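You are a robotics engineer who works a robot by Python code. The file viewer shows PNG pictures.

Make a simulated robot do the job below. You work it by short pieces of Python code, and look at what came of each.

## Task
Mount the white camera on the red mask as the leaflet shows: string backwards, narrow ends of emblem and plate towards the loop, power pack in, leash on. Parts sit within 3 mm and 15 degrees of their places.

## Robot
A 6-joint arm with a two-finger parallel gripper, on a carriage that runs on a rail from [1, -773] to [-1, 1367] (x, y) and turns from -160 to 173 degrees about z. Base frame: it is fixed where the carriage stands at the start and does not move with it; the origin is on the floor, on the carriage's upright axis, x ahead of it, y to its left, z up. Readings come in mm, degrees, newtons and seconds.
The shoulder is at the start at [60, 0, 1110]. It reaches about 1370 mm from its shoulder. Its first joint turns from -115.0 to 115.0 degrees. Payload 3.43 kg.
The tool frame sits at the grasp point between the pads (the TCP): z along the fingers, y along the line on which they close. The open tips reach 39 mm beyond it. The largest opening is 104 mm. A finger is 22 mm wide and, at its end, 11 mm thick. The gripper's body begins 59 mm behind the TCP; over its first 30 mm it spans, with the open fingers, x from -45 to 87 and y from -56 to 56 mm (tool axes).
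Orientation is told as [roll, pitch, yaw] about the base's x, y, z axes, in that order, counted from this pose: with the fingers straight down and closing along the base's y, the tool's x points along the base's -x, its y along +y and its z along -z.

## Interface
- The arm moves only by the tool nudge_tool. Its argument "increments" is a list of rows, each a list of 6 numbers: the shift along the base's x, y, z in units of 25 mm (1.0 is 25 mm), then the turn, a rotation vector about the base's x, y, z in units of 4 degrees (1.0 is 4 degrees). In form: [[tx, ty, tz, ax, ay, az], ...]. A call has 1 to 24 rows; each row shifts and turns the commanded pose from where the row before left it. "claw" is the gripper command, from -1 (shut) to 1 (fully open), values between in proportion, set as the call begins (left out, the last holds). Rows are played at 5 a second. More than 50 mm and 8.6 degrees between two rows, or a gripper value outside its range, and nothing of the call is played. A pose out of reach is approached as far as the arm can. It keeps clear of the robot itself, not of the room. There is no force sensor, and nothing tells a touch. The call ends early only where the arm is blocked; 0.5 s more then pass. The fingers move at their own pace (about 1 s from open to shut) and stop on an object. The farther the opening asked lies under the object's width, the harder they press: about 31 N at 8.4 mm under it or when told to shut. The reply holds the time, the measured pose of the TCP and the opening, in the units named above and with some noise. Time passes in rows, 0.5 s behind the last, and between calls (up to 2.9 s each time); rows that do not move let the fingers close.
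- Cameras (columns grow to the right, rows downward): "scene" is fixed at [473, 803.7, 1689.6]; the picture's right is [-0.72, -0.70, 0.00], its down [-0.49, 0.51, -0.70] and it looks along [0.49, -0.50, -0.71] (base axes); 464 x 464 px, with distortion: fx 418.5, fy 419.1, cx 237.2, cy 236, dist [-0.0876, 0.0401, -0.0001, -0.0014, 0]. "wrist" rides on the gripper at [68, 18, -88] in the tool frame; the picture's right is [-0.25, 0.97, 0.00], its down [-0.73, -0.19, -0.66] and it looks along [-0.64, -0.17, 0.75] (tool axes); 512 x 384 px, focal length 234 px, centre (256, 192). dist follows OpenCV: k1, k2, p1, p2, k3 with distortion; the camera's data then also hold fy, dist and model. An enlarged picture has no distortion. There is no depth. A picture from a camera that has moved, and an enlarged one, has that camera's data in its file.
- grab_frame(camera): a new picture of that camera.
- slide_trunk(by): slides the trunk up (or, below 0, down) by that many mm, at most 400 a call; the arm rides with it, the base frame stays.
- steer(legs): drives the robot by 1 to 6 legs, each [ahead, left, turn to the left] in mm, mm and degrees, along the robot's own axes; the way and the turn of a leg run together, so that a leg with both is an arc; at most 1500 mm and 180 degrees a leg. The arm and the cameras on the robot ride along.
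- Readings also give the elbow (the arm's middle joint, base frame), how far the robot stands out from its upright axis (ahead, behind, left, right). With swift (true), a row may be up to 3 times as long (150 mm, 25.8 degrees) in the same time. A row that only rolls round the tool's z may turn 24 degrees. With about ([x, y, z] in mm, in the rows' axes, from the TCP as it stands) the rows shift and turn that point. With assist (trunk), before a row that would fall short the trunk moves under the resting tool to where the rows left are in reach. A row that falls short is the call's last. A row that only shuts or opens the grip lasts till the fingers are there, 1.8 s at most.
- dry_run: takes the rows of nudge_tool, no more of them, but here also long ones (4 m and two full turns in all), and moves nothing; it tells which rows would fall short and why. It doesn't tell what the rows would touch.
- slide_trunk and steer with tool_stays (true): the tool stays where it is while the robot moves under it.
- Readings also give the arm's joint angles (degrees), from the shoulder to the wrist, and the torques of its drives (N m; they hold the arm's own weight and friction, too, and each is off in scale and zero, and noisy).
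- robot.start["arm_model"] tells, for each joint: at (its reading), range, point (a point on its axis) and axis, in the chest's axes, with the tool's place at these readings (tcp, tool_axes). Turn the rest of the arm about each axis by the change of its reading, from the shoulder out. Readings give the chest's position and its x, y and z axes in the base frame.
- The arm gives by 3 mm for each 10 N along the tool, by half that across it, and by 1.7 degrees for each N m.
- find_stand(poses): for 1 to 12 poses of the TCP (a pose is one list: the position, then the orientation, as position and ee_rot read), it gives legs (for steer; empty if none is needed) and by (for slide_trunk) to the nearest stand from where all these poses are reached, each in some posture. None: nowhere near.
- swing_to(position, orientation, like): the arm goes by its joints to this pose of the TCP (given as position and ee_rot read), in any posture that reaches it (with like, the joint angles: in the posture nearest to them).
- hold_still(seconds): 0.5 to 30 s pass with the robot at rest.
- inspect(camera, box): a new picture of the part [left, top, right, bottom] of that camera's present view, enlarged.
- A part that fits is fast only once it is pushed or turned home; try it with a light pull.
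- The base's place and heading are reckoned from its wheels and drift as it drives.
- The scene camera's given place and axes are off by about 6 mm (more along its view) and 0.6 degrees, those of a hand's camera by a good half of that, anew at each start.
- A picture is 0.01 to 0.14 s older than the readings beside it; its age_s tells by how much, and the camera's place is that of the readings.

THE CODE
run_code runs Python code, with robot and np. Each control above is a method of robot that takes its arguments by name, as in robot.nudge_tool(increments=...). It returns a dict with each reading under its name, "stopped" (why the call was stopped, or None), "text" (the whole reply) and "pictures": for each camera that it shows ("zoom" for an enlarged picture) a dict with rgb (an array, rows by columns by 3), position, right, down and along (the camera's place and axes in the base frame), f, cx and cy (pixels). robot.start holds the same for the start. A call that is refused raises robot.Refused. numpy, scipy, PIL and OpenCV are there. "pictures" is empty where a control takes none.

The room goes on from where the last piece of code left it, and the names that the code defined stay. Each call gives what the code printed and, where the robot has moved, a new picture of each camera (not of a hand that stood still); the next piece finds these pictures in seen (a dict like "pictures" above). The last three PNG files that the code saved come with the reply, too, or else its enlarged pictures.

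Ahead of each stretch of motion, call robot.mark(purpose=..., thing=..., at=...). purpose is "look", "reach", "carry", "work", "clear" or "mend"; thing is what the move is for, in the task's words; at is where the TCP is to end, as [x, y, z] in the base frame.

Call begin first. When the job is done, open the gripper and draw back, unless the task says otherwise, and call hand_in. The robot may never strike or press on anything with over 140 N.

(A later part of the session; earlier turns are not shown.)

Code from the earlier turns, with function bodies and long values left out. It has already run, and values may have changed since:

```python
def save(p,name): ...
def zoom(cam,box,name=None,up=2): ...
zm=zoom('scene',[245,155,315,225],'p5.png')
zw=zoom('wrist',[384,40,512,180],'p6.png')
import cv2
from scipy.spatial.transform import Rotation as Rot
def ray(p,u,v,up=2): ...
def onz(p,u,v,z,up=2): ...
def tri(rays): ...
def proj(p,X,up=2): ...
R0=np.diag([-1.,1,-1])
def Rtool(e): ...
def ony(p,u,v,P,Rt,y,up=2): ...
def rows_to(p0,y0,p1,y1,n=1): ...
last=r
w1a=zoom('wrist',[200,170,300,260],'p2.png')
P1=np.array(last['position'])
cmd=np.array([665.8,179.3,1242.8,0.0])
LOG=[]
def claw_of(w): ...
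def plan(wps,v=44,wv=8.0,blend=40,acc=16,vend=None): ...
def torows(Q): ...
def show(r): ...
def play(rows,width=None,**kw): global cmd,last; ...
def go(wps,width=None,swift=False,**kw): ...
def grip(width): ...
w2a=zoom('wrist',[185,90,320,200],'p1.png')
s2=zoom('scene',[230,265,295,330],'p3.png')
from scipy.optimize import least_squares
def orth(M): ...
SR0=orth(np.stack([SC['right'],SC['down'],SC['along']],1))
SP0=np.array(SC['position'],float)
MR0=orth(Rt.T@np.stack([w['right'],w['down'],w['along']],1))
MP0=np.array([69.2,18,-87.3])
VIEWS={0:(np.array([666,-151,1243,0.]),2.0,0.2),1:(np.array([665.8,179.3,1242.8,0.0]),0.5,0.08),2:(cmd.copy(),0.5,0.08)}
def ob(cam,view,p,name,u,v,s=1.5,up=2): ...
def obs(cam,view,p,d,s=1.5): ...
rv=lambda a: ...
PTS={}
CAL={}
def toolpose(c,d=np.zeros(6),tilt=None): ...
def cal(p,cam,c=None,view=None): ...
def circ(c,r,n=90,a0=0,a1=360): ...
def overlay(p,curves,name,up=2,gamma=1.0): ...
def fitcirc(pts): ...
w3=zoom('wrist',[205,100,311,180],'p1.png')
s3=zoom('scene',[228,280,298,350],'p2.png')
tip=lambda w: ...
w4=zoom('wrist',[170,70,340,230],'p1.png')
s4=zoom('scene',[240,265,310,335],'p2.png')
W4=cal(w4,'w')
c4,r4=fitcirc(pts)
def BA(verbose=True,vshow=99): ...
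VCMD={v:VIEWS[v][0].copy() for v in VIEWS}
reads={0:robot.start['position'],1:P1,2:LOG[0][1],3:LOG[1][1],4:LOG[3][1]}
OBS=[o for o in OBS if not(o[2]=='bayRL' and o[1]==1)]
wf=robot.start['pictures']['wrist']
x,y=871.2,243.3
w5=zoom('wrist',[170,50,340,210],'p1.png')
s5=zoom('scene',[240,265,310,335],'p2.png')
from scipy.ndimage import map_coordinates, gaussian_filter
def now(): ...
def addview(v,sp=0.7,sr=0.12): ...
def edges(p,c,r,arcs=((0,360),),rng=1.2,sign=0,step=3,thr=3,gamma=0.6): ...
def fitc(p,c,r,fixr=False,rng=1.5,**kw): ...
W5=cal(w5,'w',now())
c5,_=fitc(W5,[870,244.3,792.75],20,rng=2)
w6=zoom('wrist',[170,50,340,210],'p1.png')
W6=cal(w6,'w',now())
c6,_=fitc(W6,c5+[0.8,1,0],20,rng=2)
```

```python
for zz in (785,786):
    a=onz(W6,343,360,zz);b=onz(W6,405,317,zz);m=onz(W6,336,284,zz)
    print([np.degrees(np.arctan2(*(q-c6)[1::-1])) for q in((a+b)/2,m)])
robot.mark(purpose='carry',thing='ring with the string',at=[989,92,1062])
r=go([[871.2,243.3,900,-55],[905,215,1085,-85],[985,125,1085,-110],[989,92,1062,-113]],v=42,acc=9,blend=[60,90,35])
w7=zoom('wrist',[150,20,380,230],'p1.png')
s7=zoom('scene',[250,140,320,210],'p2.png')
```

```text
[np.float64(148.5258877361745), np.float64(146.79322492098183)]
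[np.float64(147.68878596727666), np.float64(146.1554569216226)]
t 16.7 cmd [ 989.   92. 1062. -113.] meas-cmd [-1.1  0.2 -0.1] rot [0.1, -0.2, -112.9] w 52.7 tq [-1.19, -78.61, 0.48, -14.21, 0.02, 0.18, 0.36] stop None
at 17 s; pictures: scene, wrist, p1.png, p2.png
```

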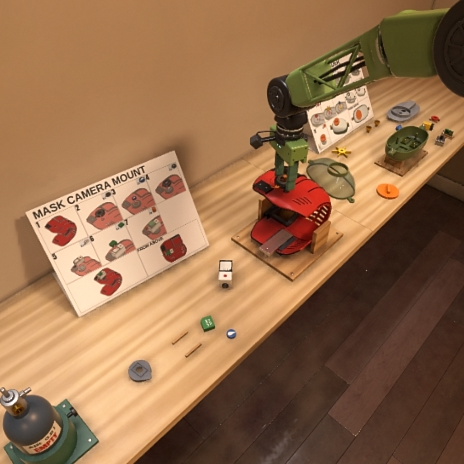

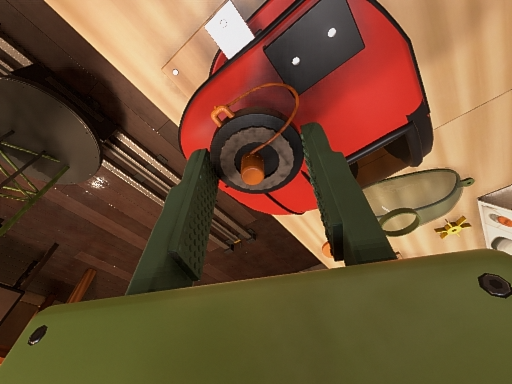

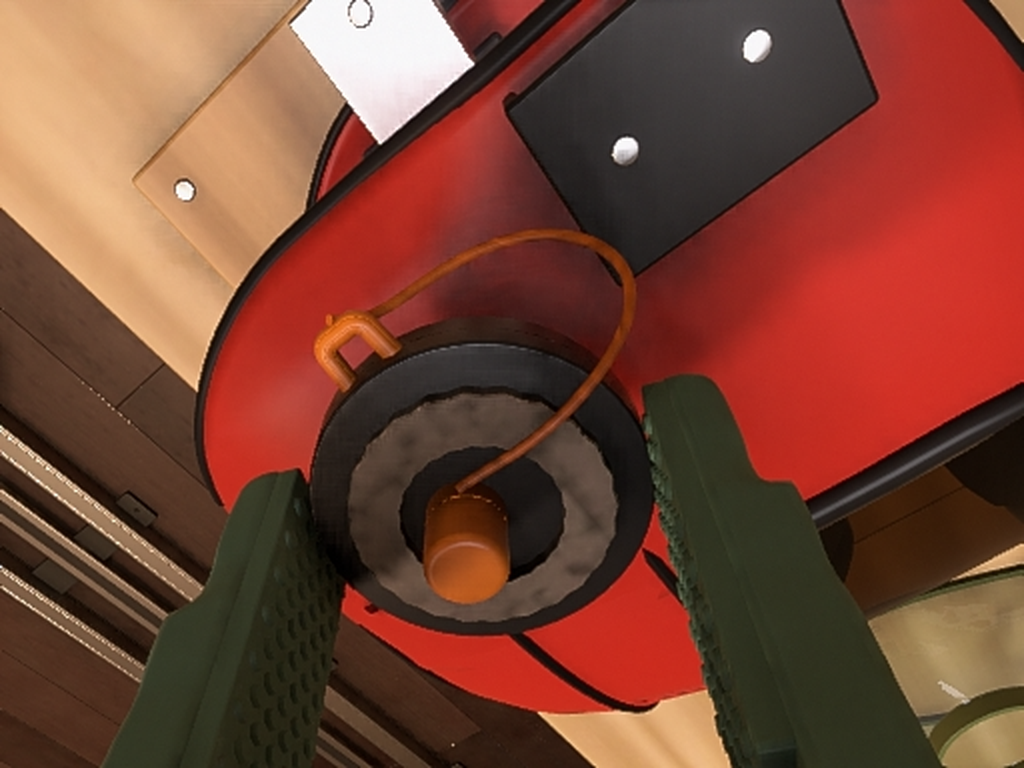

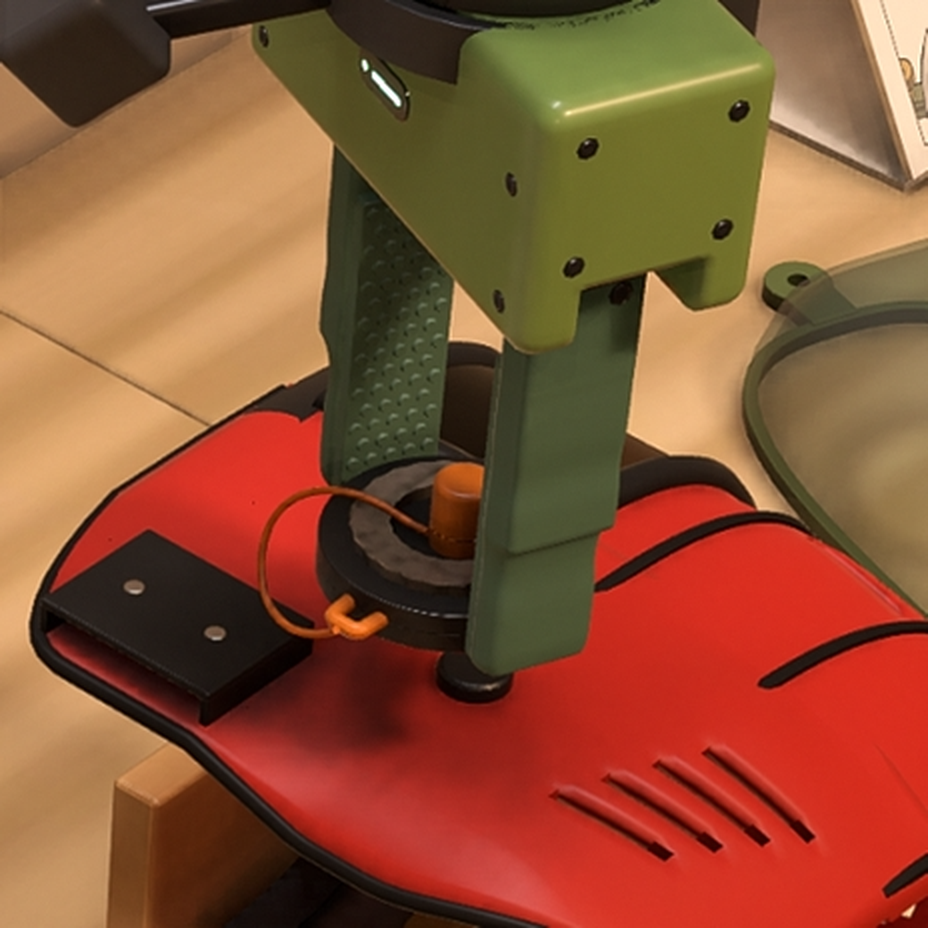

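```python
addview(7)
w7b=zoom('wrist',[250,0,380,98],'p1.png')
obs('w',7,w7,dict(cr2=(625,150),cr1=(757,46),br2=(184,190),clampr=(360,12),cl1=(878,100),cl3=(505,108)),1.5)
obs('s',7,s7,dict(Ts2=(263,36),Ts3=(511,184),Ts4=(499,301)),1.5)
BA(['ring','stud','cr1','cr2','cl1','cl2','cl3','cl4','Ts2','Ts4'],2)
ZM=cal(zm,'s'); W1A=cal(w1a,'w',view=1); sd_=PTS['stud']
cur=[circ(sd_,7,40),circ(sd_-[0,0,4],7,40)]
zm2=zoom('scene',[270,180,300,210])
overlay(ZM,cur,'p2.png',gamma=0.6);overlay(W1A,cur,'p3.png',gamma=0.6)
W7=cal(w7,'w',now()); c7,_=fitc(W7,now()[:3]+[0,0,-20.35],20.2,rng=2); print(c7-now()[:3])
```

```text
scene [ 3.13  2.25  1.78 -0.7  -0.34 -0.32] mount [ 0.9  -0.2   0.09 -0.13 -0.09  0.08] sd [0.42 0.33 0.69 0.12 0.16 0.09] 
finger [-0.46  0.66  0.01 -0.  ] tilt [ 0.06 -0.01] rms 0.4082465771830043
view 5 true-prior [-0.65 -0.22 -0.29 -0.03 -0.04  0.01] true-cmd [ 0.25  1.18 -0.29] prior-cmd [0.9 1.4 0. ]
view 7 true-prior [-0.04  0.44 -0.66 -0.05 -0.02 -0.01] true-cmd [-1.14  0.64 -0.76] prior-cmd [-1.1  0.2 -0.1]
Ts2 [ 24.    46.73 -68.33] [0.43 0.28 0.69]
Ts4 [ 23.99 -47.02 -68.13] [0.38 0.28 0.68]
cl1 [1063.81   94.03 1000.09] [0.62 0.71 1.01]
cl2 [1018.24   94.55 1000.59] [0.84 0.81 1.11]
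cl3 [1018.92  127.21  999.93] [0.55 0.59 0.91]
cl4 [1063.1   127.42 1000.89] [0.87 0.8  1.09]
cr1 [1052.28  111.61 1001.27] [0.59 0.65 0.97]
cr2 [1030.34  111.57 1001.16] [0.56 0.63 0.93]
ring [870.62 244.17 792.77] [0.45 0.53 1.01]
stud [989.4   77.68 995.52] [0.82 0.82 1.11]
  fit [ 987.86   92.27 1041.55] r 20.17 n 119 med res 0.11
[ -0.04   0.07 -20.35]
at 17 s; pictures: p1.png, p2.png, p3.png
```

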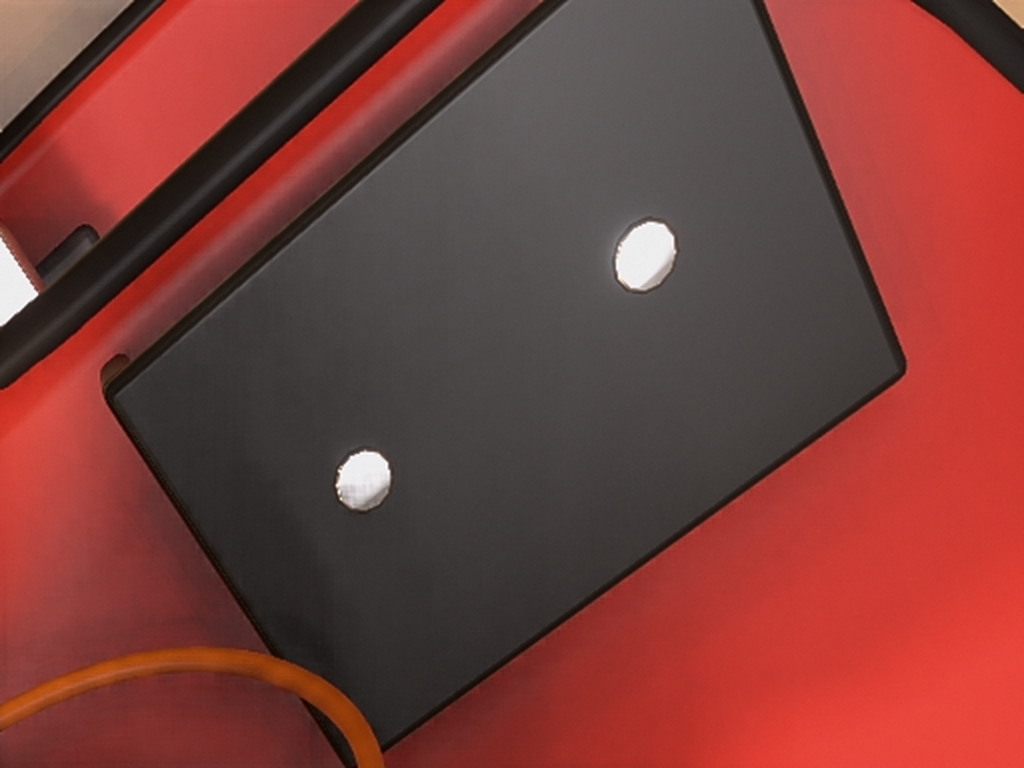

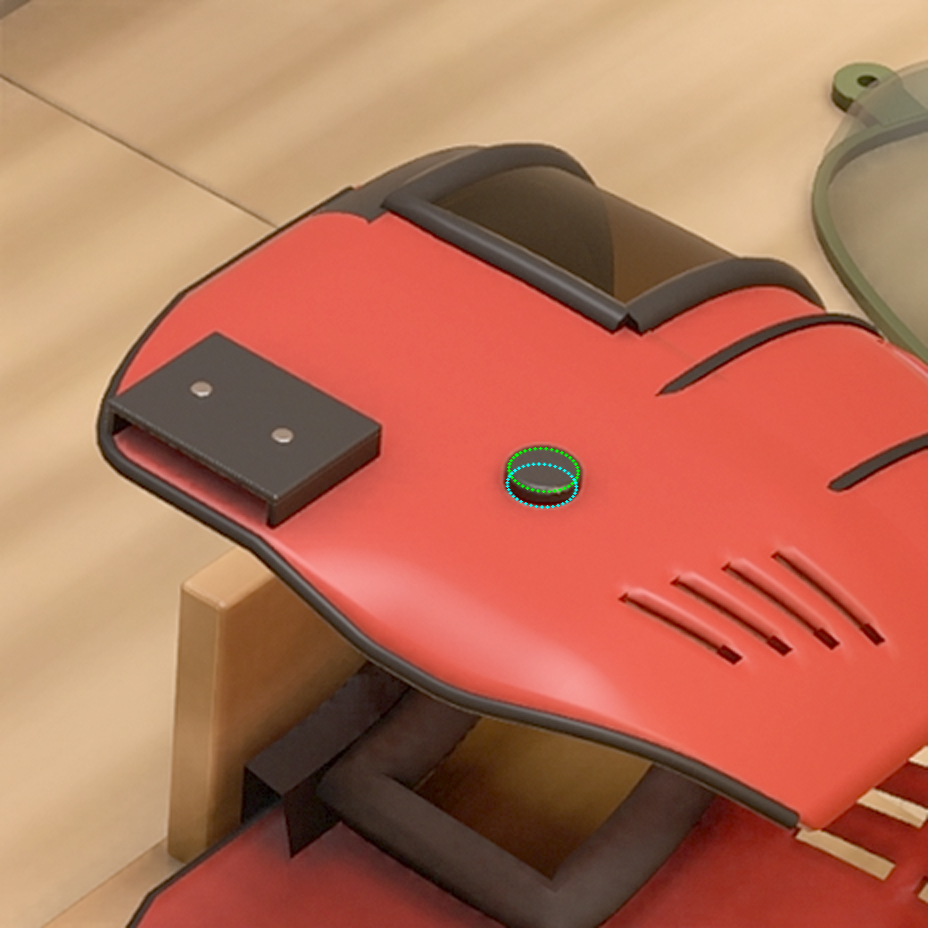

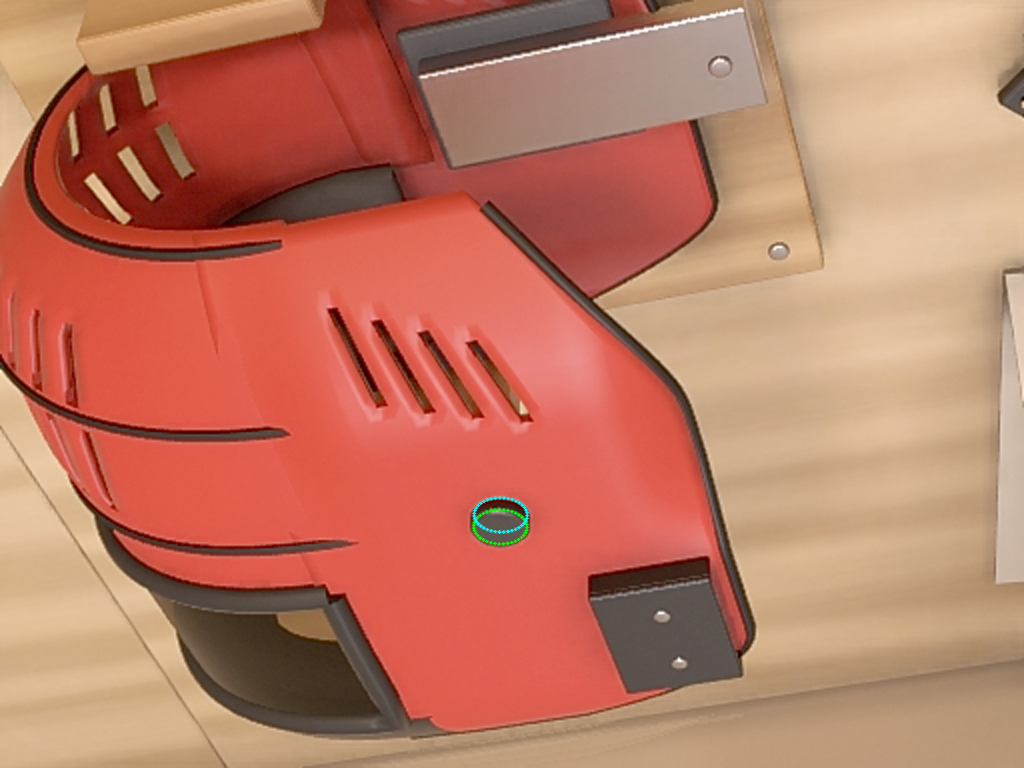

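```python
from scipy.ndimage import label, binary_fill_holes
def centroid(p,u,v,rad,feat,up=2):
    im=np.asarray(p['rgb'],float); u=(u+.5)/up-.5; v=(v+.5)/up-.5; k=6
    x0,y0=int(u-rad),int(v-rad); sub=feat(im[y0:y0+2*rad+1,x0:x0+2*rad+1]).astype(np.float32)
    big=cv2.resize(sub,None,fx=k,fy=k,interpolation=cv2.INTER_CUBIC); n=big.shape[0]
    bg=np.median(np.r_[big[0],big[-1],big[:,0],big[:,-1]]); fg=np.median(big[n//2-2*k:n//2+2*k,n//2-2*k:n//2+2*k])
    m=binary_fill_holes((big-bg)/(fg-bg)>0.5); L,_=label(m); m=L==L[n//2,n//2]
    yy,xx=np.nonzero(m); cu=x0+(xx.mean()+.5)/k-.5; cv_=y0+(yy.mean()+.5)/k-.5
    return (cu+.5)*up-.5,(cv_+.5)*up-.5,np.sqrt(m.sum()/np.pi)/k*up
red=lambda a:a[...,0]-a[...,1]; lum=lambda a:a.sum(2)
def replace(cam,view,p,name,u,v,s):
    global OBS
    OBS=[o for o in OBS if not(o[0]==cam and o[1]==view and o[2]==name)]; ob(cam,view,p,name,u,v,s)
for cam,view,p,name,u,v,rad,ft,s in [('s',None,zm,'studmid',543,475,26,red,.6),('w',1,w1a,'studmid',500,522,20,red,.6),
  ('s',None,zm,'cr1',201,388,10,lum,.7),('s',None,zm,'cr2',283,435,10,lum,.7),('w',1,w1a,'cr1',680,663,7,lum,.7),('w',1,w1a,'cr2',661,617,7,lum,.7),
  ('w',7,w7b,'cr1',645,255,26,lum,1.5),('w',7,w7b,'cr2',363,480,24,lum,1.5)]:
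    q=centroid(p,u,v,rad,ft); print(name,cam,view,np.array(q)); replace(cam,view,p,name,q[0],q[1],s)
BA(['studmid','stud','cr1','cr2'],1)
```

```text
studmid s None [542.45 475.57  35.52]
studmid w 1 [499.77 522.32  27.15]
cr1 s None [201.09 388.92   8.47]
cr2 s None [282.14 435.3    8.48]
cr1 w 1 [679.16 663.     6.12]
cr2 w 1 [661.6  616.17   6.44]
cr1 w 7 [644.89 255.37  31.23]
cr2 w 7 [362.33 477.58  26.37]
scene [ 3.14  2.5   1.79 -0.71 -0.34 -0.32] mount [ 0.9  -0.2   0.1  -0.13 -0.09  0.08] sd [0.42 0.33 0.69 0.12 0.16 0.09] 
finger [-0.46  0.66  0.01 -0.  ] tilt [ 0.06 -0.01] rms 0.40300768485283966
view 7 true-prior [-0.01  0.42 -0.63 -0.05 -0.02 -0.01] true-cmd [-1.11  0.62 -0.73] prior-cmd [-1.1  0.2 -0.1]
cr1 [1052.35  111.48 1001.03] [0.56 0.62 0.9 ]
cr2 [1030.41  111.57 1001.01] [0.53 0.59 0.87]
stud [989.37  77.69 995.56] [0.8 0.8 1.1]
studmid [989.42  77.63 993.99] [0.58 0.63 0.92]
at 17 s; pictures: none, as the robot has not moved
```

```python
robot.mark(purpose='carry',thing='ring with the string',at=[990.3,77.2,1032])
r=go([[990.3,77.2,1046,-112.3],[990.3,77.2,1032,-112.3]],v=16,acc=8,vend=5,blend=8)
def rivets(view,names=('cr1','cr2'),name=None):
    full=cal(robot.grab_frame(camera='wrist')['pictures']['wrist'],'w',now())
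    for n in names:
        u,v=proj(full,PTS[n],1)
        if not(8<u<504 and 8<v<376): print(n,'out of view'); continue
        l=int(np.clip(u-43,0,512-86));t=int(np.clip(v-32,0,384-64))
        z=zoom('wrist',[l,t,l+86,t+64],name); Z=cal(z,'w',now()); q=proj(Z,PTS[n])
        rad=int(min(45,q[1]/2-2,384-q[1]/2-2))
        c=centroid(z,q[0],q[1],rad,lum); c=centroid(z,c[0],c[1],int(min(45,c[1]/2-2,384-c[1]/2-2)),lum)
        print(n,np.array(c),'tool true-read',PTS[n]-onz(Z,c[0],c[1],PTS[n][2])); ob('w',view,z,n,c[0],c[1],2.5)
addview(8); rivets(8)
s8=zoom('scene',[250,145,320,215],'p2.png')
```

```text
t 18.8 cmd [ 990.3   77.2 1032.  -112.3] meas-cmd [ 0.2 -0.4  0.1] rot [0.3, -0.3, -112.4] w 52.7 tq [-0.42, -78.85, -0.11, -14.17, 0.0, 0.14, 0.2] stop None
cr1 [537.36 150.22  63.2 ] tool true-read [-0.22  0.69  0.  ]
cr2 [536.88 399.88  53.91] tool true-read [-0.22  0.73  0.  ]
at 19 s; pictures: scene, wrist, p2.png
```

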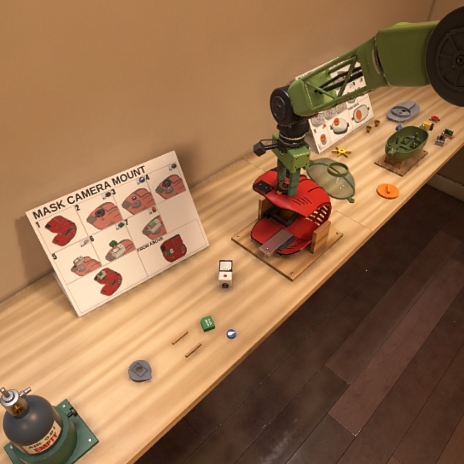

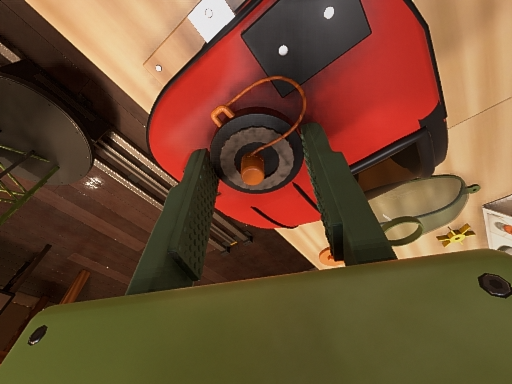

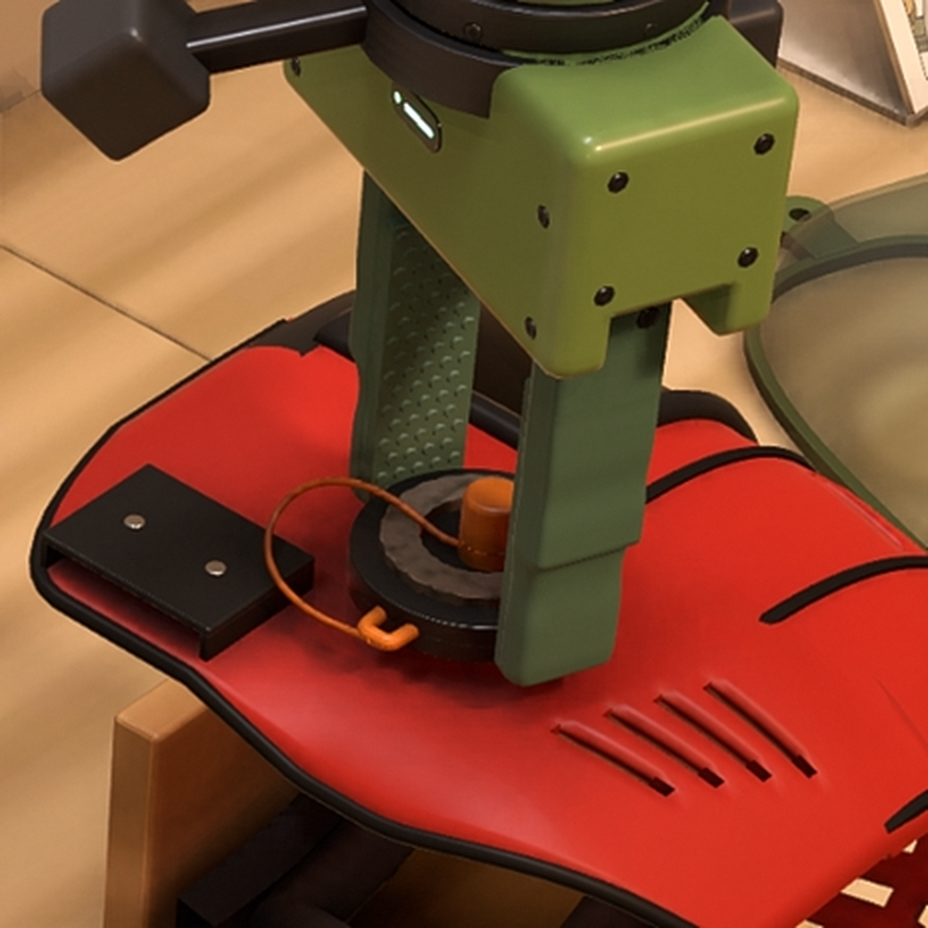

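```python
obs('s',7,s7,dict(Te1=(587,148),Te2=(738,110),Te3=(573,267),Te4=(722,228)),1)
obs('s',8,s8,dict(Te1=(618,182),Te2=(764,143),Te3=(603,295),Te4=(747,256),Ts2=(296,66),Ts3=(543,216),Ts4=(531,327)),1)
BA(['studmid','cr1','cr2','Te1','Te2','Te3','Te4'],2)
print('TCP true',CAL['TP'][8][0],'stud-TCP',PTS['studmid']-CAL['TP'][8][0])
S8=cal(s8,'s'); T8=CAL['TP'][8][0]
overlay(S8,[circ(T8+[0,0,-20.2],20.2),circ(T8+[0,0,-20.2],12.35),circ(T8+[0,0,-23.6],26.2),circ(T8+[0,0,-32],26.2),circ(PTS['stud'],7.5)],'p1.png',gamma=0.5)
```

```text
scene [ 3.34  2.91  1.93 -0.72 -0.34 -0.34] mount [ 0.9  -0.16  0.09 -0.12 -0.09  0.1 ] sd [0.41 0.33 0.69 0.12 0.15 0.09] 
finger [-0.46  0.66  0.01 -0.  ] tilt [ 0.06 -0.  ] rms 0.3857825104425263
view 7 true-prior [ 0.11  0.22 -0.66 -0.07 -0.01 -0.03] true-cmd [-0.99  0.42 -0.76] prior-cmd [-1.1  0.2 -0.1]
view 8 true-prior [-0.1   0.42  0.03  0.04  0.    0.03] true-cmd [0.1  0.02 0.13] prior-cmd [ 0.2 -0.4  0.1]
Te1 [  18.27  -60.85 -106.79] [ 6.99 10.69  8.38]
Te2 [ -12.33  -59.63 -106.04] [ 7.72 11.08  8.68]
Te3 [ 13.57 -53.53 -76.61] [ 6.84 10.46  8.57]
Te4 [-14.86 -56.01 -78.84] [ 7.56 10.85  8.88]
cr1 [1052.49  111.21 1000.93] [0.45 0.51 0.82]
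cr2 [1030.53  111.29 1000.9 ] [0.43 0.49 0.8 ]
studmid [989.52  77.36 993.89] [0.5  0.54 0.85]
TCP true [ 990.4    77.22 1032.13] stud-TCP [ -0.88   0.14 -38.24]
at 19 s; pictures: p1.png
```

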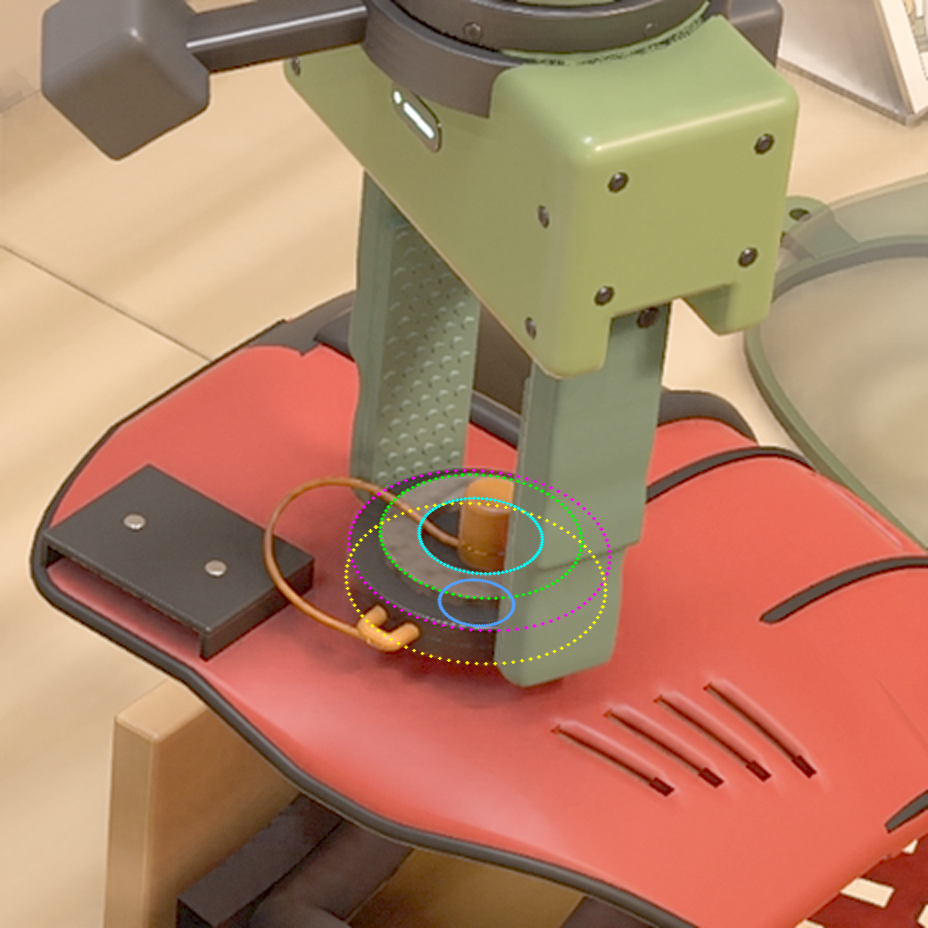

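```python
def step(ds,width=None):
    return play([[d[0]/25,d[1]/25,d[2]/25,0.,0.,(d[3]/4 if len(d)>3 else 0.)] for d in ds],width)
robot.mark(purpose='carry',thing='ring with the string',at=[989.5,77.3,1024])
r=step([(-0.8,0.1,-2),(0,0,-2),(0,0,-2),(0,0,-2)])
s9=zoom('scene',[250,145,320,215],'p2.png')
```

```text
t 20.0 cmd [ 989.5   77.3 1024.  -112.3] meas-cmd [0.4 0.4 0.6] rot [0.3, -0.2, -112.4] w 52.7 tq [0.69, -76.11, 0.34, -10.95, -0.08, 0.68, 0.14] stop None
at 20 s; pictures: scene, wrist, p2.png
```

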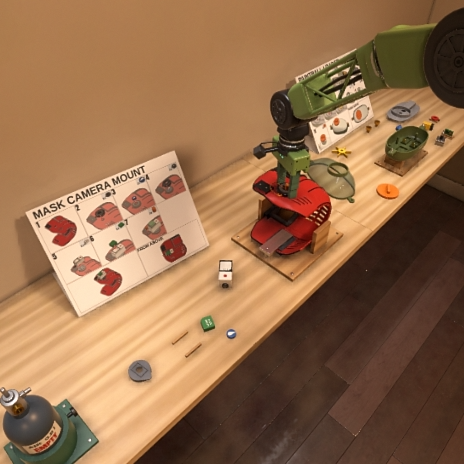

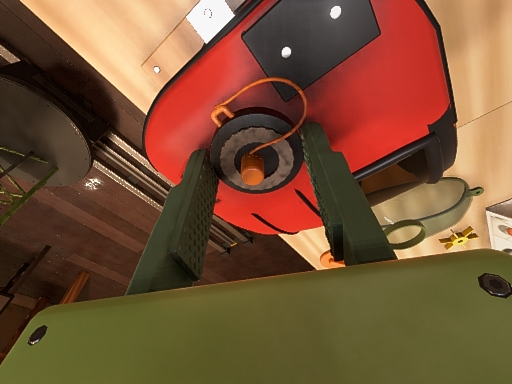

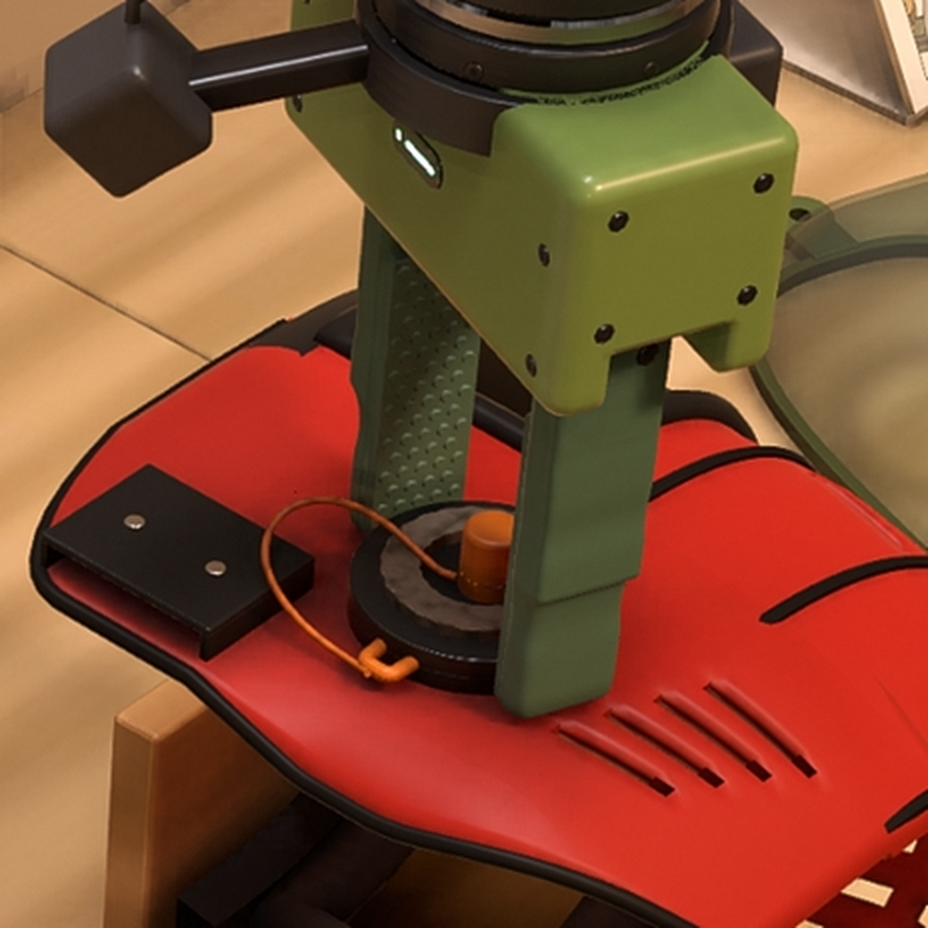

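```python
addview(9); rivets(9)
obs('s',9,s9,dict(Te1=(618,220),Te2=(763,182),Te3=(604,333),Te4=(746,295),Ts2=(298,103),Ts3=(544,254),Ts4=(531,365)),1)
BA(['studmid'],1); print(CAL['TP'][9][0])
robot.mark(purpose='work',thing='ring with the string',at=[989.5,77.3,1020])
r=step([(0,0,-2),(0,0,-2)])
s10=zoom('scene',[250,145,320,215],'p2.png')
w10=zoom('wrist',[170,50,340,210],'p1.png')
addview(10); rivets(10)
W10=cal(w10,'w',now()); c10,_=fitc(W10,now()[:3]+[0,0,-20.35],20.2,rng=2); print(c10-now()[:3])
```

```text
cr1 [521.13 144.4   67.7 ] tool true-read [-0.36 -0.6   0.  ]
cr2 [513.53 363.11  56.72] tool true-read [-0.33 -0.61  0.  ]
scene [ 3.4   3.18  1.92 -0.74 -0.33 -0.33] mount [ 0.88 -0.19  0.11 -0.12 -0.09  0.08] sd [0.4  0.33 0.69 0.12 0.15 0.09] 
finger [-0.46  0.66  0.01 -0.  ] tilt [ 0.05 -0.01] rms 0.38795829422178013
view 9 true-prior [-0.26 -0.54 -0.37  0.05 -0.03  0.01] true-cmd [ 0.14 -0.14  0.23] prior-cmd [0.4 0.4 0.6]
studmid [989.57  77.54 994.06] [0.46 0.5  0.82]
[ 989.64   77.16 1024.23]
t 20.6 cmd [ 989.5   77.3 1020.  -112.3] meas-cmd [0.3 0.3 4.6] rot [0.5, 0.0, -112.5] w 52.7 tq [1.02, -66.44, -0.15, -5.26, -0.36, 1.21, 0.21] stop None
cr1 [517.98 155.89  67.22] tool true-read [-0.05 -0.02  0.  ]
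cr2 [525.21 383.18  56.05] tool true-read [-0.09 -0.07  0.  ]
  fit [ 989.72   77.63 1004.25] r 20.19 n 119 med res 0.11
[ -0.08   0.03 -20.35]
at 21 s; pictures: scene, wrist, p2.png, p1.png
```

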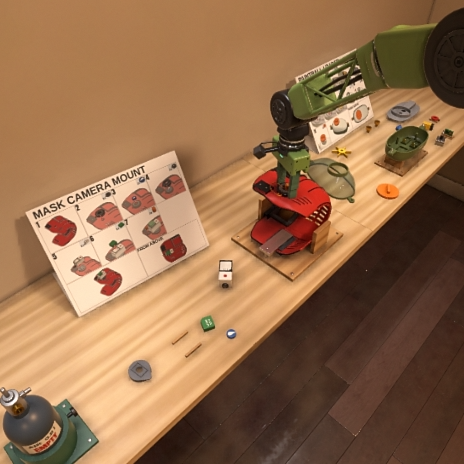

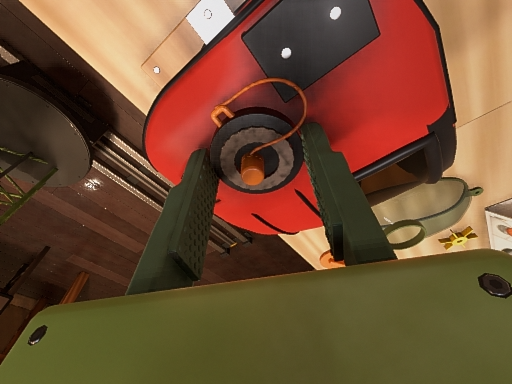

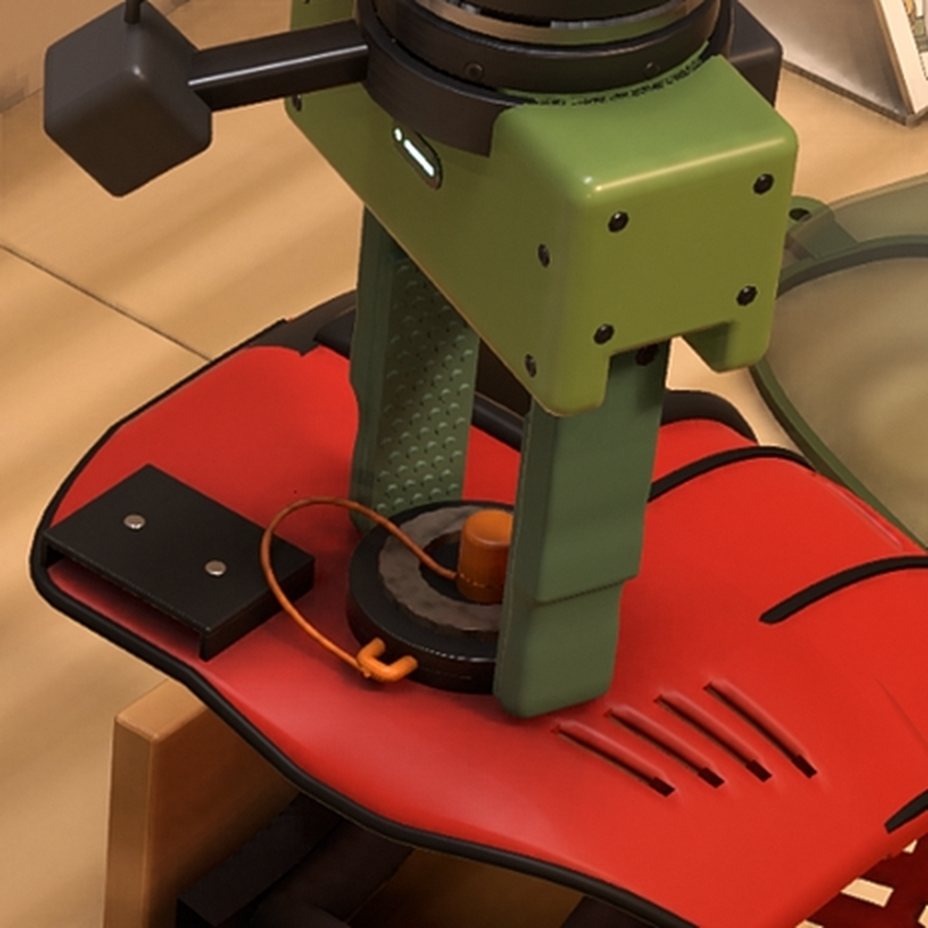

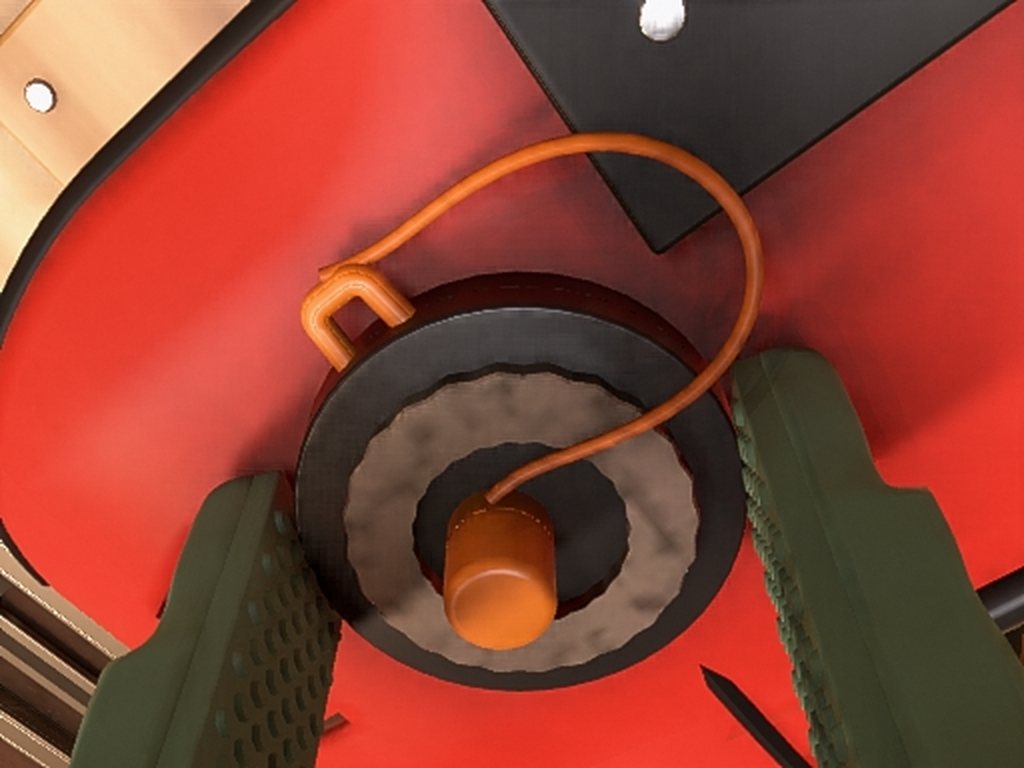

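```python
robot.mark(purpose='work',thing='ring with the string',at=[989.5,77.3,1026])
r=step([(0,0,3),(0,0,3)])
s11=zoom('scene',[250,145,320,215],'p2.png')
def shift(a,b,box):
    l,t,r_,b_=[int(v/2) for v in box]
    A=cv2.cvtColor(np.asarray(a['rgb'],np.uint8),cv2.COLOR_RGB2GRAY).astype(np.float32);B=cv2.cvtColor(np.asarray(b['rgb'],np.uint8),cv2.COLOR_RGB2GRAY).astype(np.float32)
    M=np.float32([[1,0,l],[0,1,t]])
    m=cv2.matchTemplate(B[max(t-30,0):b_+30,max(l-30,0):r_+30],A[t:b_,l:r_],cv2.TM_CCOEFF_NORMED); j,i=np.unravel_index(m.argmax(),m.shape)
    M[:,2]=[max(l-30,0)+i,max(t-30,0)+j]
    cc,M=cv2.findTransformECC(A[t:b_,l:r_],B,M,cv2.MOTION_TRANSLATION,(3,60,1e-5),None,3)
    return (M[:,2]-[l,t])*2
print('gripper px',shift(s10,s11,(570,170,790,350)),'ring px',shift(s10,s11,(360,560,480,690)),'9->10',shift(s9,s10,(570,170,790,350)),'8->9',shift(s8,s9,(570,130,790,310)))
```

```text
t 21.2 cmd [ 989.5   77.3 1026.  -112.3] meas-cmd [ 0.4  0.4 -1.4] rot [0.3, -0.2, -112.4] w 52.7 tq [-0.24, -81.43, -0.14, -12.09, -0.03, 0.8, 0.31] stop None
gripper px [-0.62 -0.23] ring px [-0.1   0.09] 9->10 [-0.38  0.48] 8->9 [-0.33 38.22]
at 21 s; pictures: scene, wrist, p2.png
```

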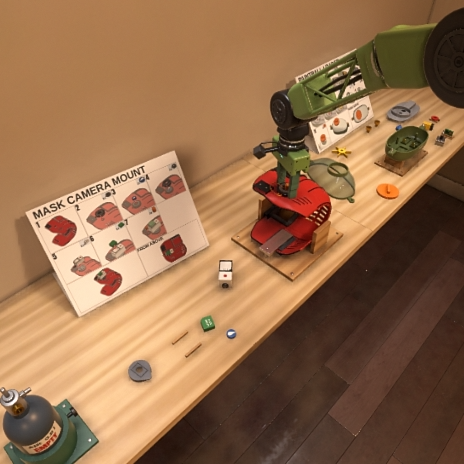

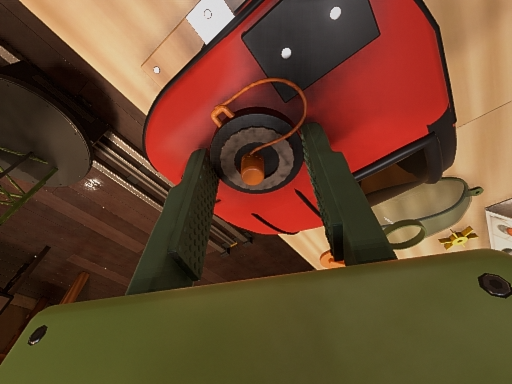

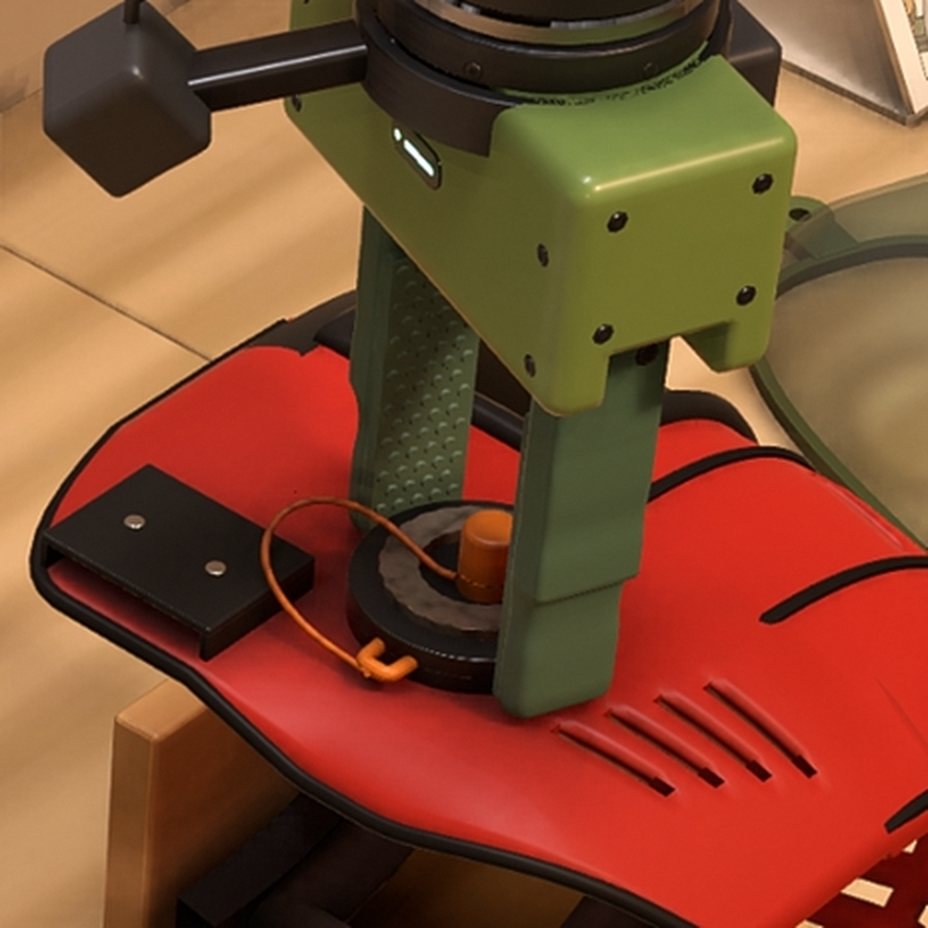

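```python
cc,_=fitc(W10,onz(W10,501,607,1015.0),6,arcs=((130,330),),rng=1.2,fixr=True)
S10=cal(s10,'s'); print(tri([ray(W10,*proj(W10,cc)),ray(S10,488,526)]))
robot.mark(purpose='clear',thing='ring with the string',at=[989.5,77.3,1039])
grip(60)
r=step([(cc[0]-cmd[0]-0.1,cc[1]-cmd[1]-0.1,8),(0,0,5)])
robot.mark(purpose='reach',thing='leash cap',at=[float(cc[0]),float(cc[1]),1030])
r=step([(0,0,0),(0,0,0),(0,0,-3),(0,0,-4),(0,0,-2)],width=21)
w12=zoom('wrist',[205,115,311,195],'p1.png')
s12=zoom('scene',[250,145,320,215],'p2.png')
```

```text
fit [ 986.88   77.73 1015.  ] r 6.00 n 67 med res 0.03
(array([ 987.75,   78.85, 1016.73]), [0.07187711109130103, 0.07187711109134678])
t 21.8 cmd [ 989.5   77.3 1026.  -112.3] meas-cmd [0.  0.6 0.2] rot [0.0, 0.0, -112.4] w 59.6 tq [0.34, -78.62, 0.01, -13.47, -0.09, 0.15, 0.17] stop None
t 22.6 cmd [ 986.78   77.63 1039.   -112.3 ] meas-cmd [-1.38  1.07  0.2 ] rot [0.0, 0.0, -112.4] w 59.6 tq [0.34, -78.26, 0.05, -13.61, -0.03, 0.11, 0.26] stop None
t 24.9 cmd [ 986.78   77.63 1030.   -112.3 ] meas-cmd [ 1.22 -0.33  1.6 ] rot [0.0, 0.0, -112.4] w 20.3 tq [-1.09, -77.74, -0.02, -12.5, 0.03, -0.09, 0.15] stop None
at 25 s; pictures: scene, wrist, p1.png, p2.png
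```

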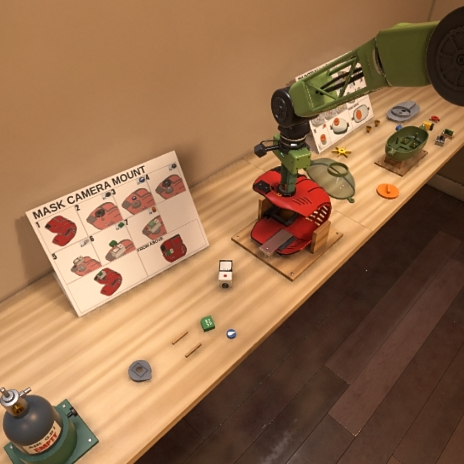

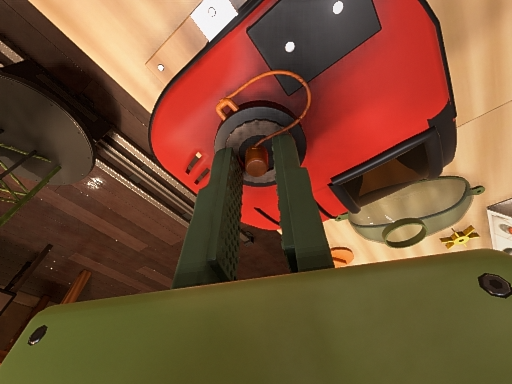

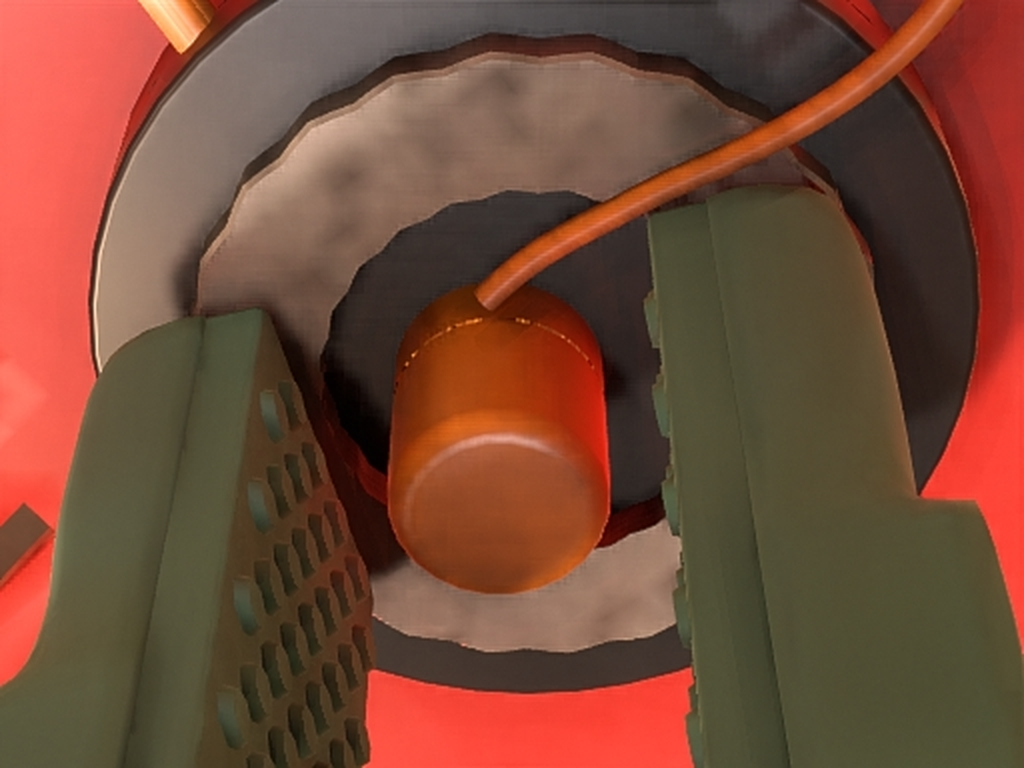

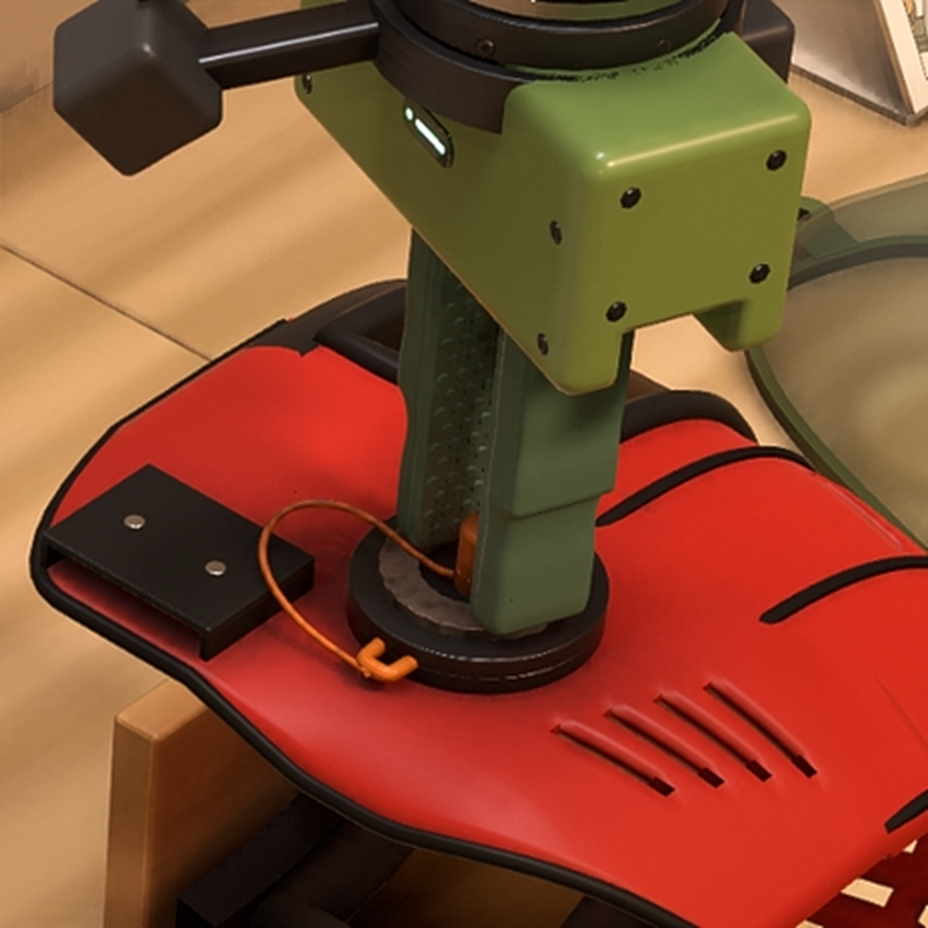

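```python
addview(12); rivets(12)
obs('s',12,s12,dict(Te1=(630,197),Te2=(776,159),Te3=(615,311),Te4=(759,272),Ts2=(307,82),Ts3=(556,231),Ts4=(543,344)),1)
BA(['studmid','cr1','cr2'],1)
W12=cal(w12,'w',view=12); S12=cal(s12,'s'); T12=CAL['TP'][12][0]; print('TCP',T12)
fitc(W12,[989.6,77.5,1004.2],20.2,arcs=((0,130),(215,275))); fitc(W12,[989.6,77.5,1004.2],12.35,arcs=((20,150),),fixr=True)
for zz in (1015,1016): fitc(W12,onz(W12,499,505,zz),6,arcs=((150,330),),rng=1.2)
overlay(W12,[circ([987.2,78.2,1015.6],6),circ([987.2,78.2,1001.6],6),circ([989.6,77.5,1004.2],12.35),circ([989.6,77.5,1001.5],12.35),circ([989.6,77.5,1001],26.2)],'p1.png',gamma=0.6)
```

```text
cr1 out of view
cr2 [545.54 394.09  56.23] tool true-read [-0.6   0.69  0.  ]
scene [ 3.54  3.76  2.22 -0.76 -0.31 -0.34] mount [ 0.88 -0.18  0.11 -0.12 -0.09  0.08] sd [0.4  0.32 0.69 0.12 0.15 0.08] 
finger [-0.46  0.66  0.01 -0.  ] tilt [ 0.04 -0.01] rms 0.3856795505543218
view 12 true-prior [-0.47  0.29 -1.1   0.07 -0.01  0.06] true-cmd [ 0.74 -0.04  0.5 ] prior-cmd [ 1.22 -0.33  1.6 ]
cr1 [1052.6   111.34 1001.22] [0.34 0.4  0.77]
cr2 [1030.69  111.42 1001.18] [0.32 0.38 0.75]
studmid [989.66  77.46 994.21] [0.42 0.45 0.8 ]
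TCP [ 987.53   77.59 1030.5 ]
  fit [ 989.56   77.08 1004.2 ] r 20.40 n 60 med res 0.15
  fit [ 989.5    77.15 1004.2 ] r 12.35 n 44 med res 0.09
  fit [ 987.21   77.43 1015.  ] r 6.21 n 60 med res 0.03
  fit [ 987.64   78.01 1016.  ] r 6.15 n 60 med res 0.03
at 25 s; pictures: p1.png
```

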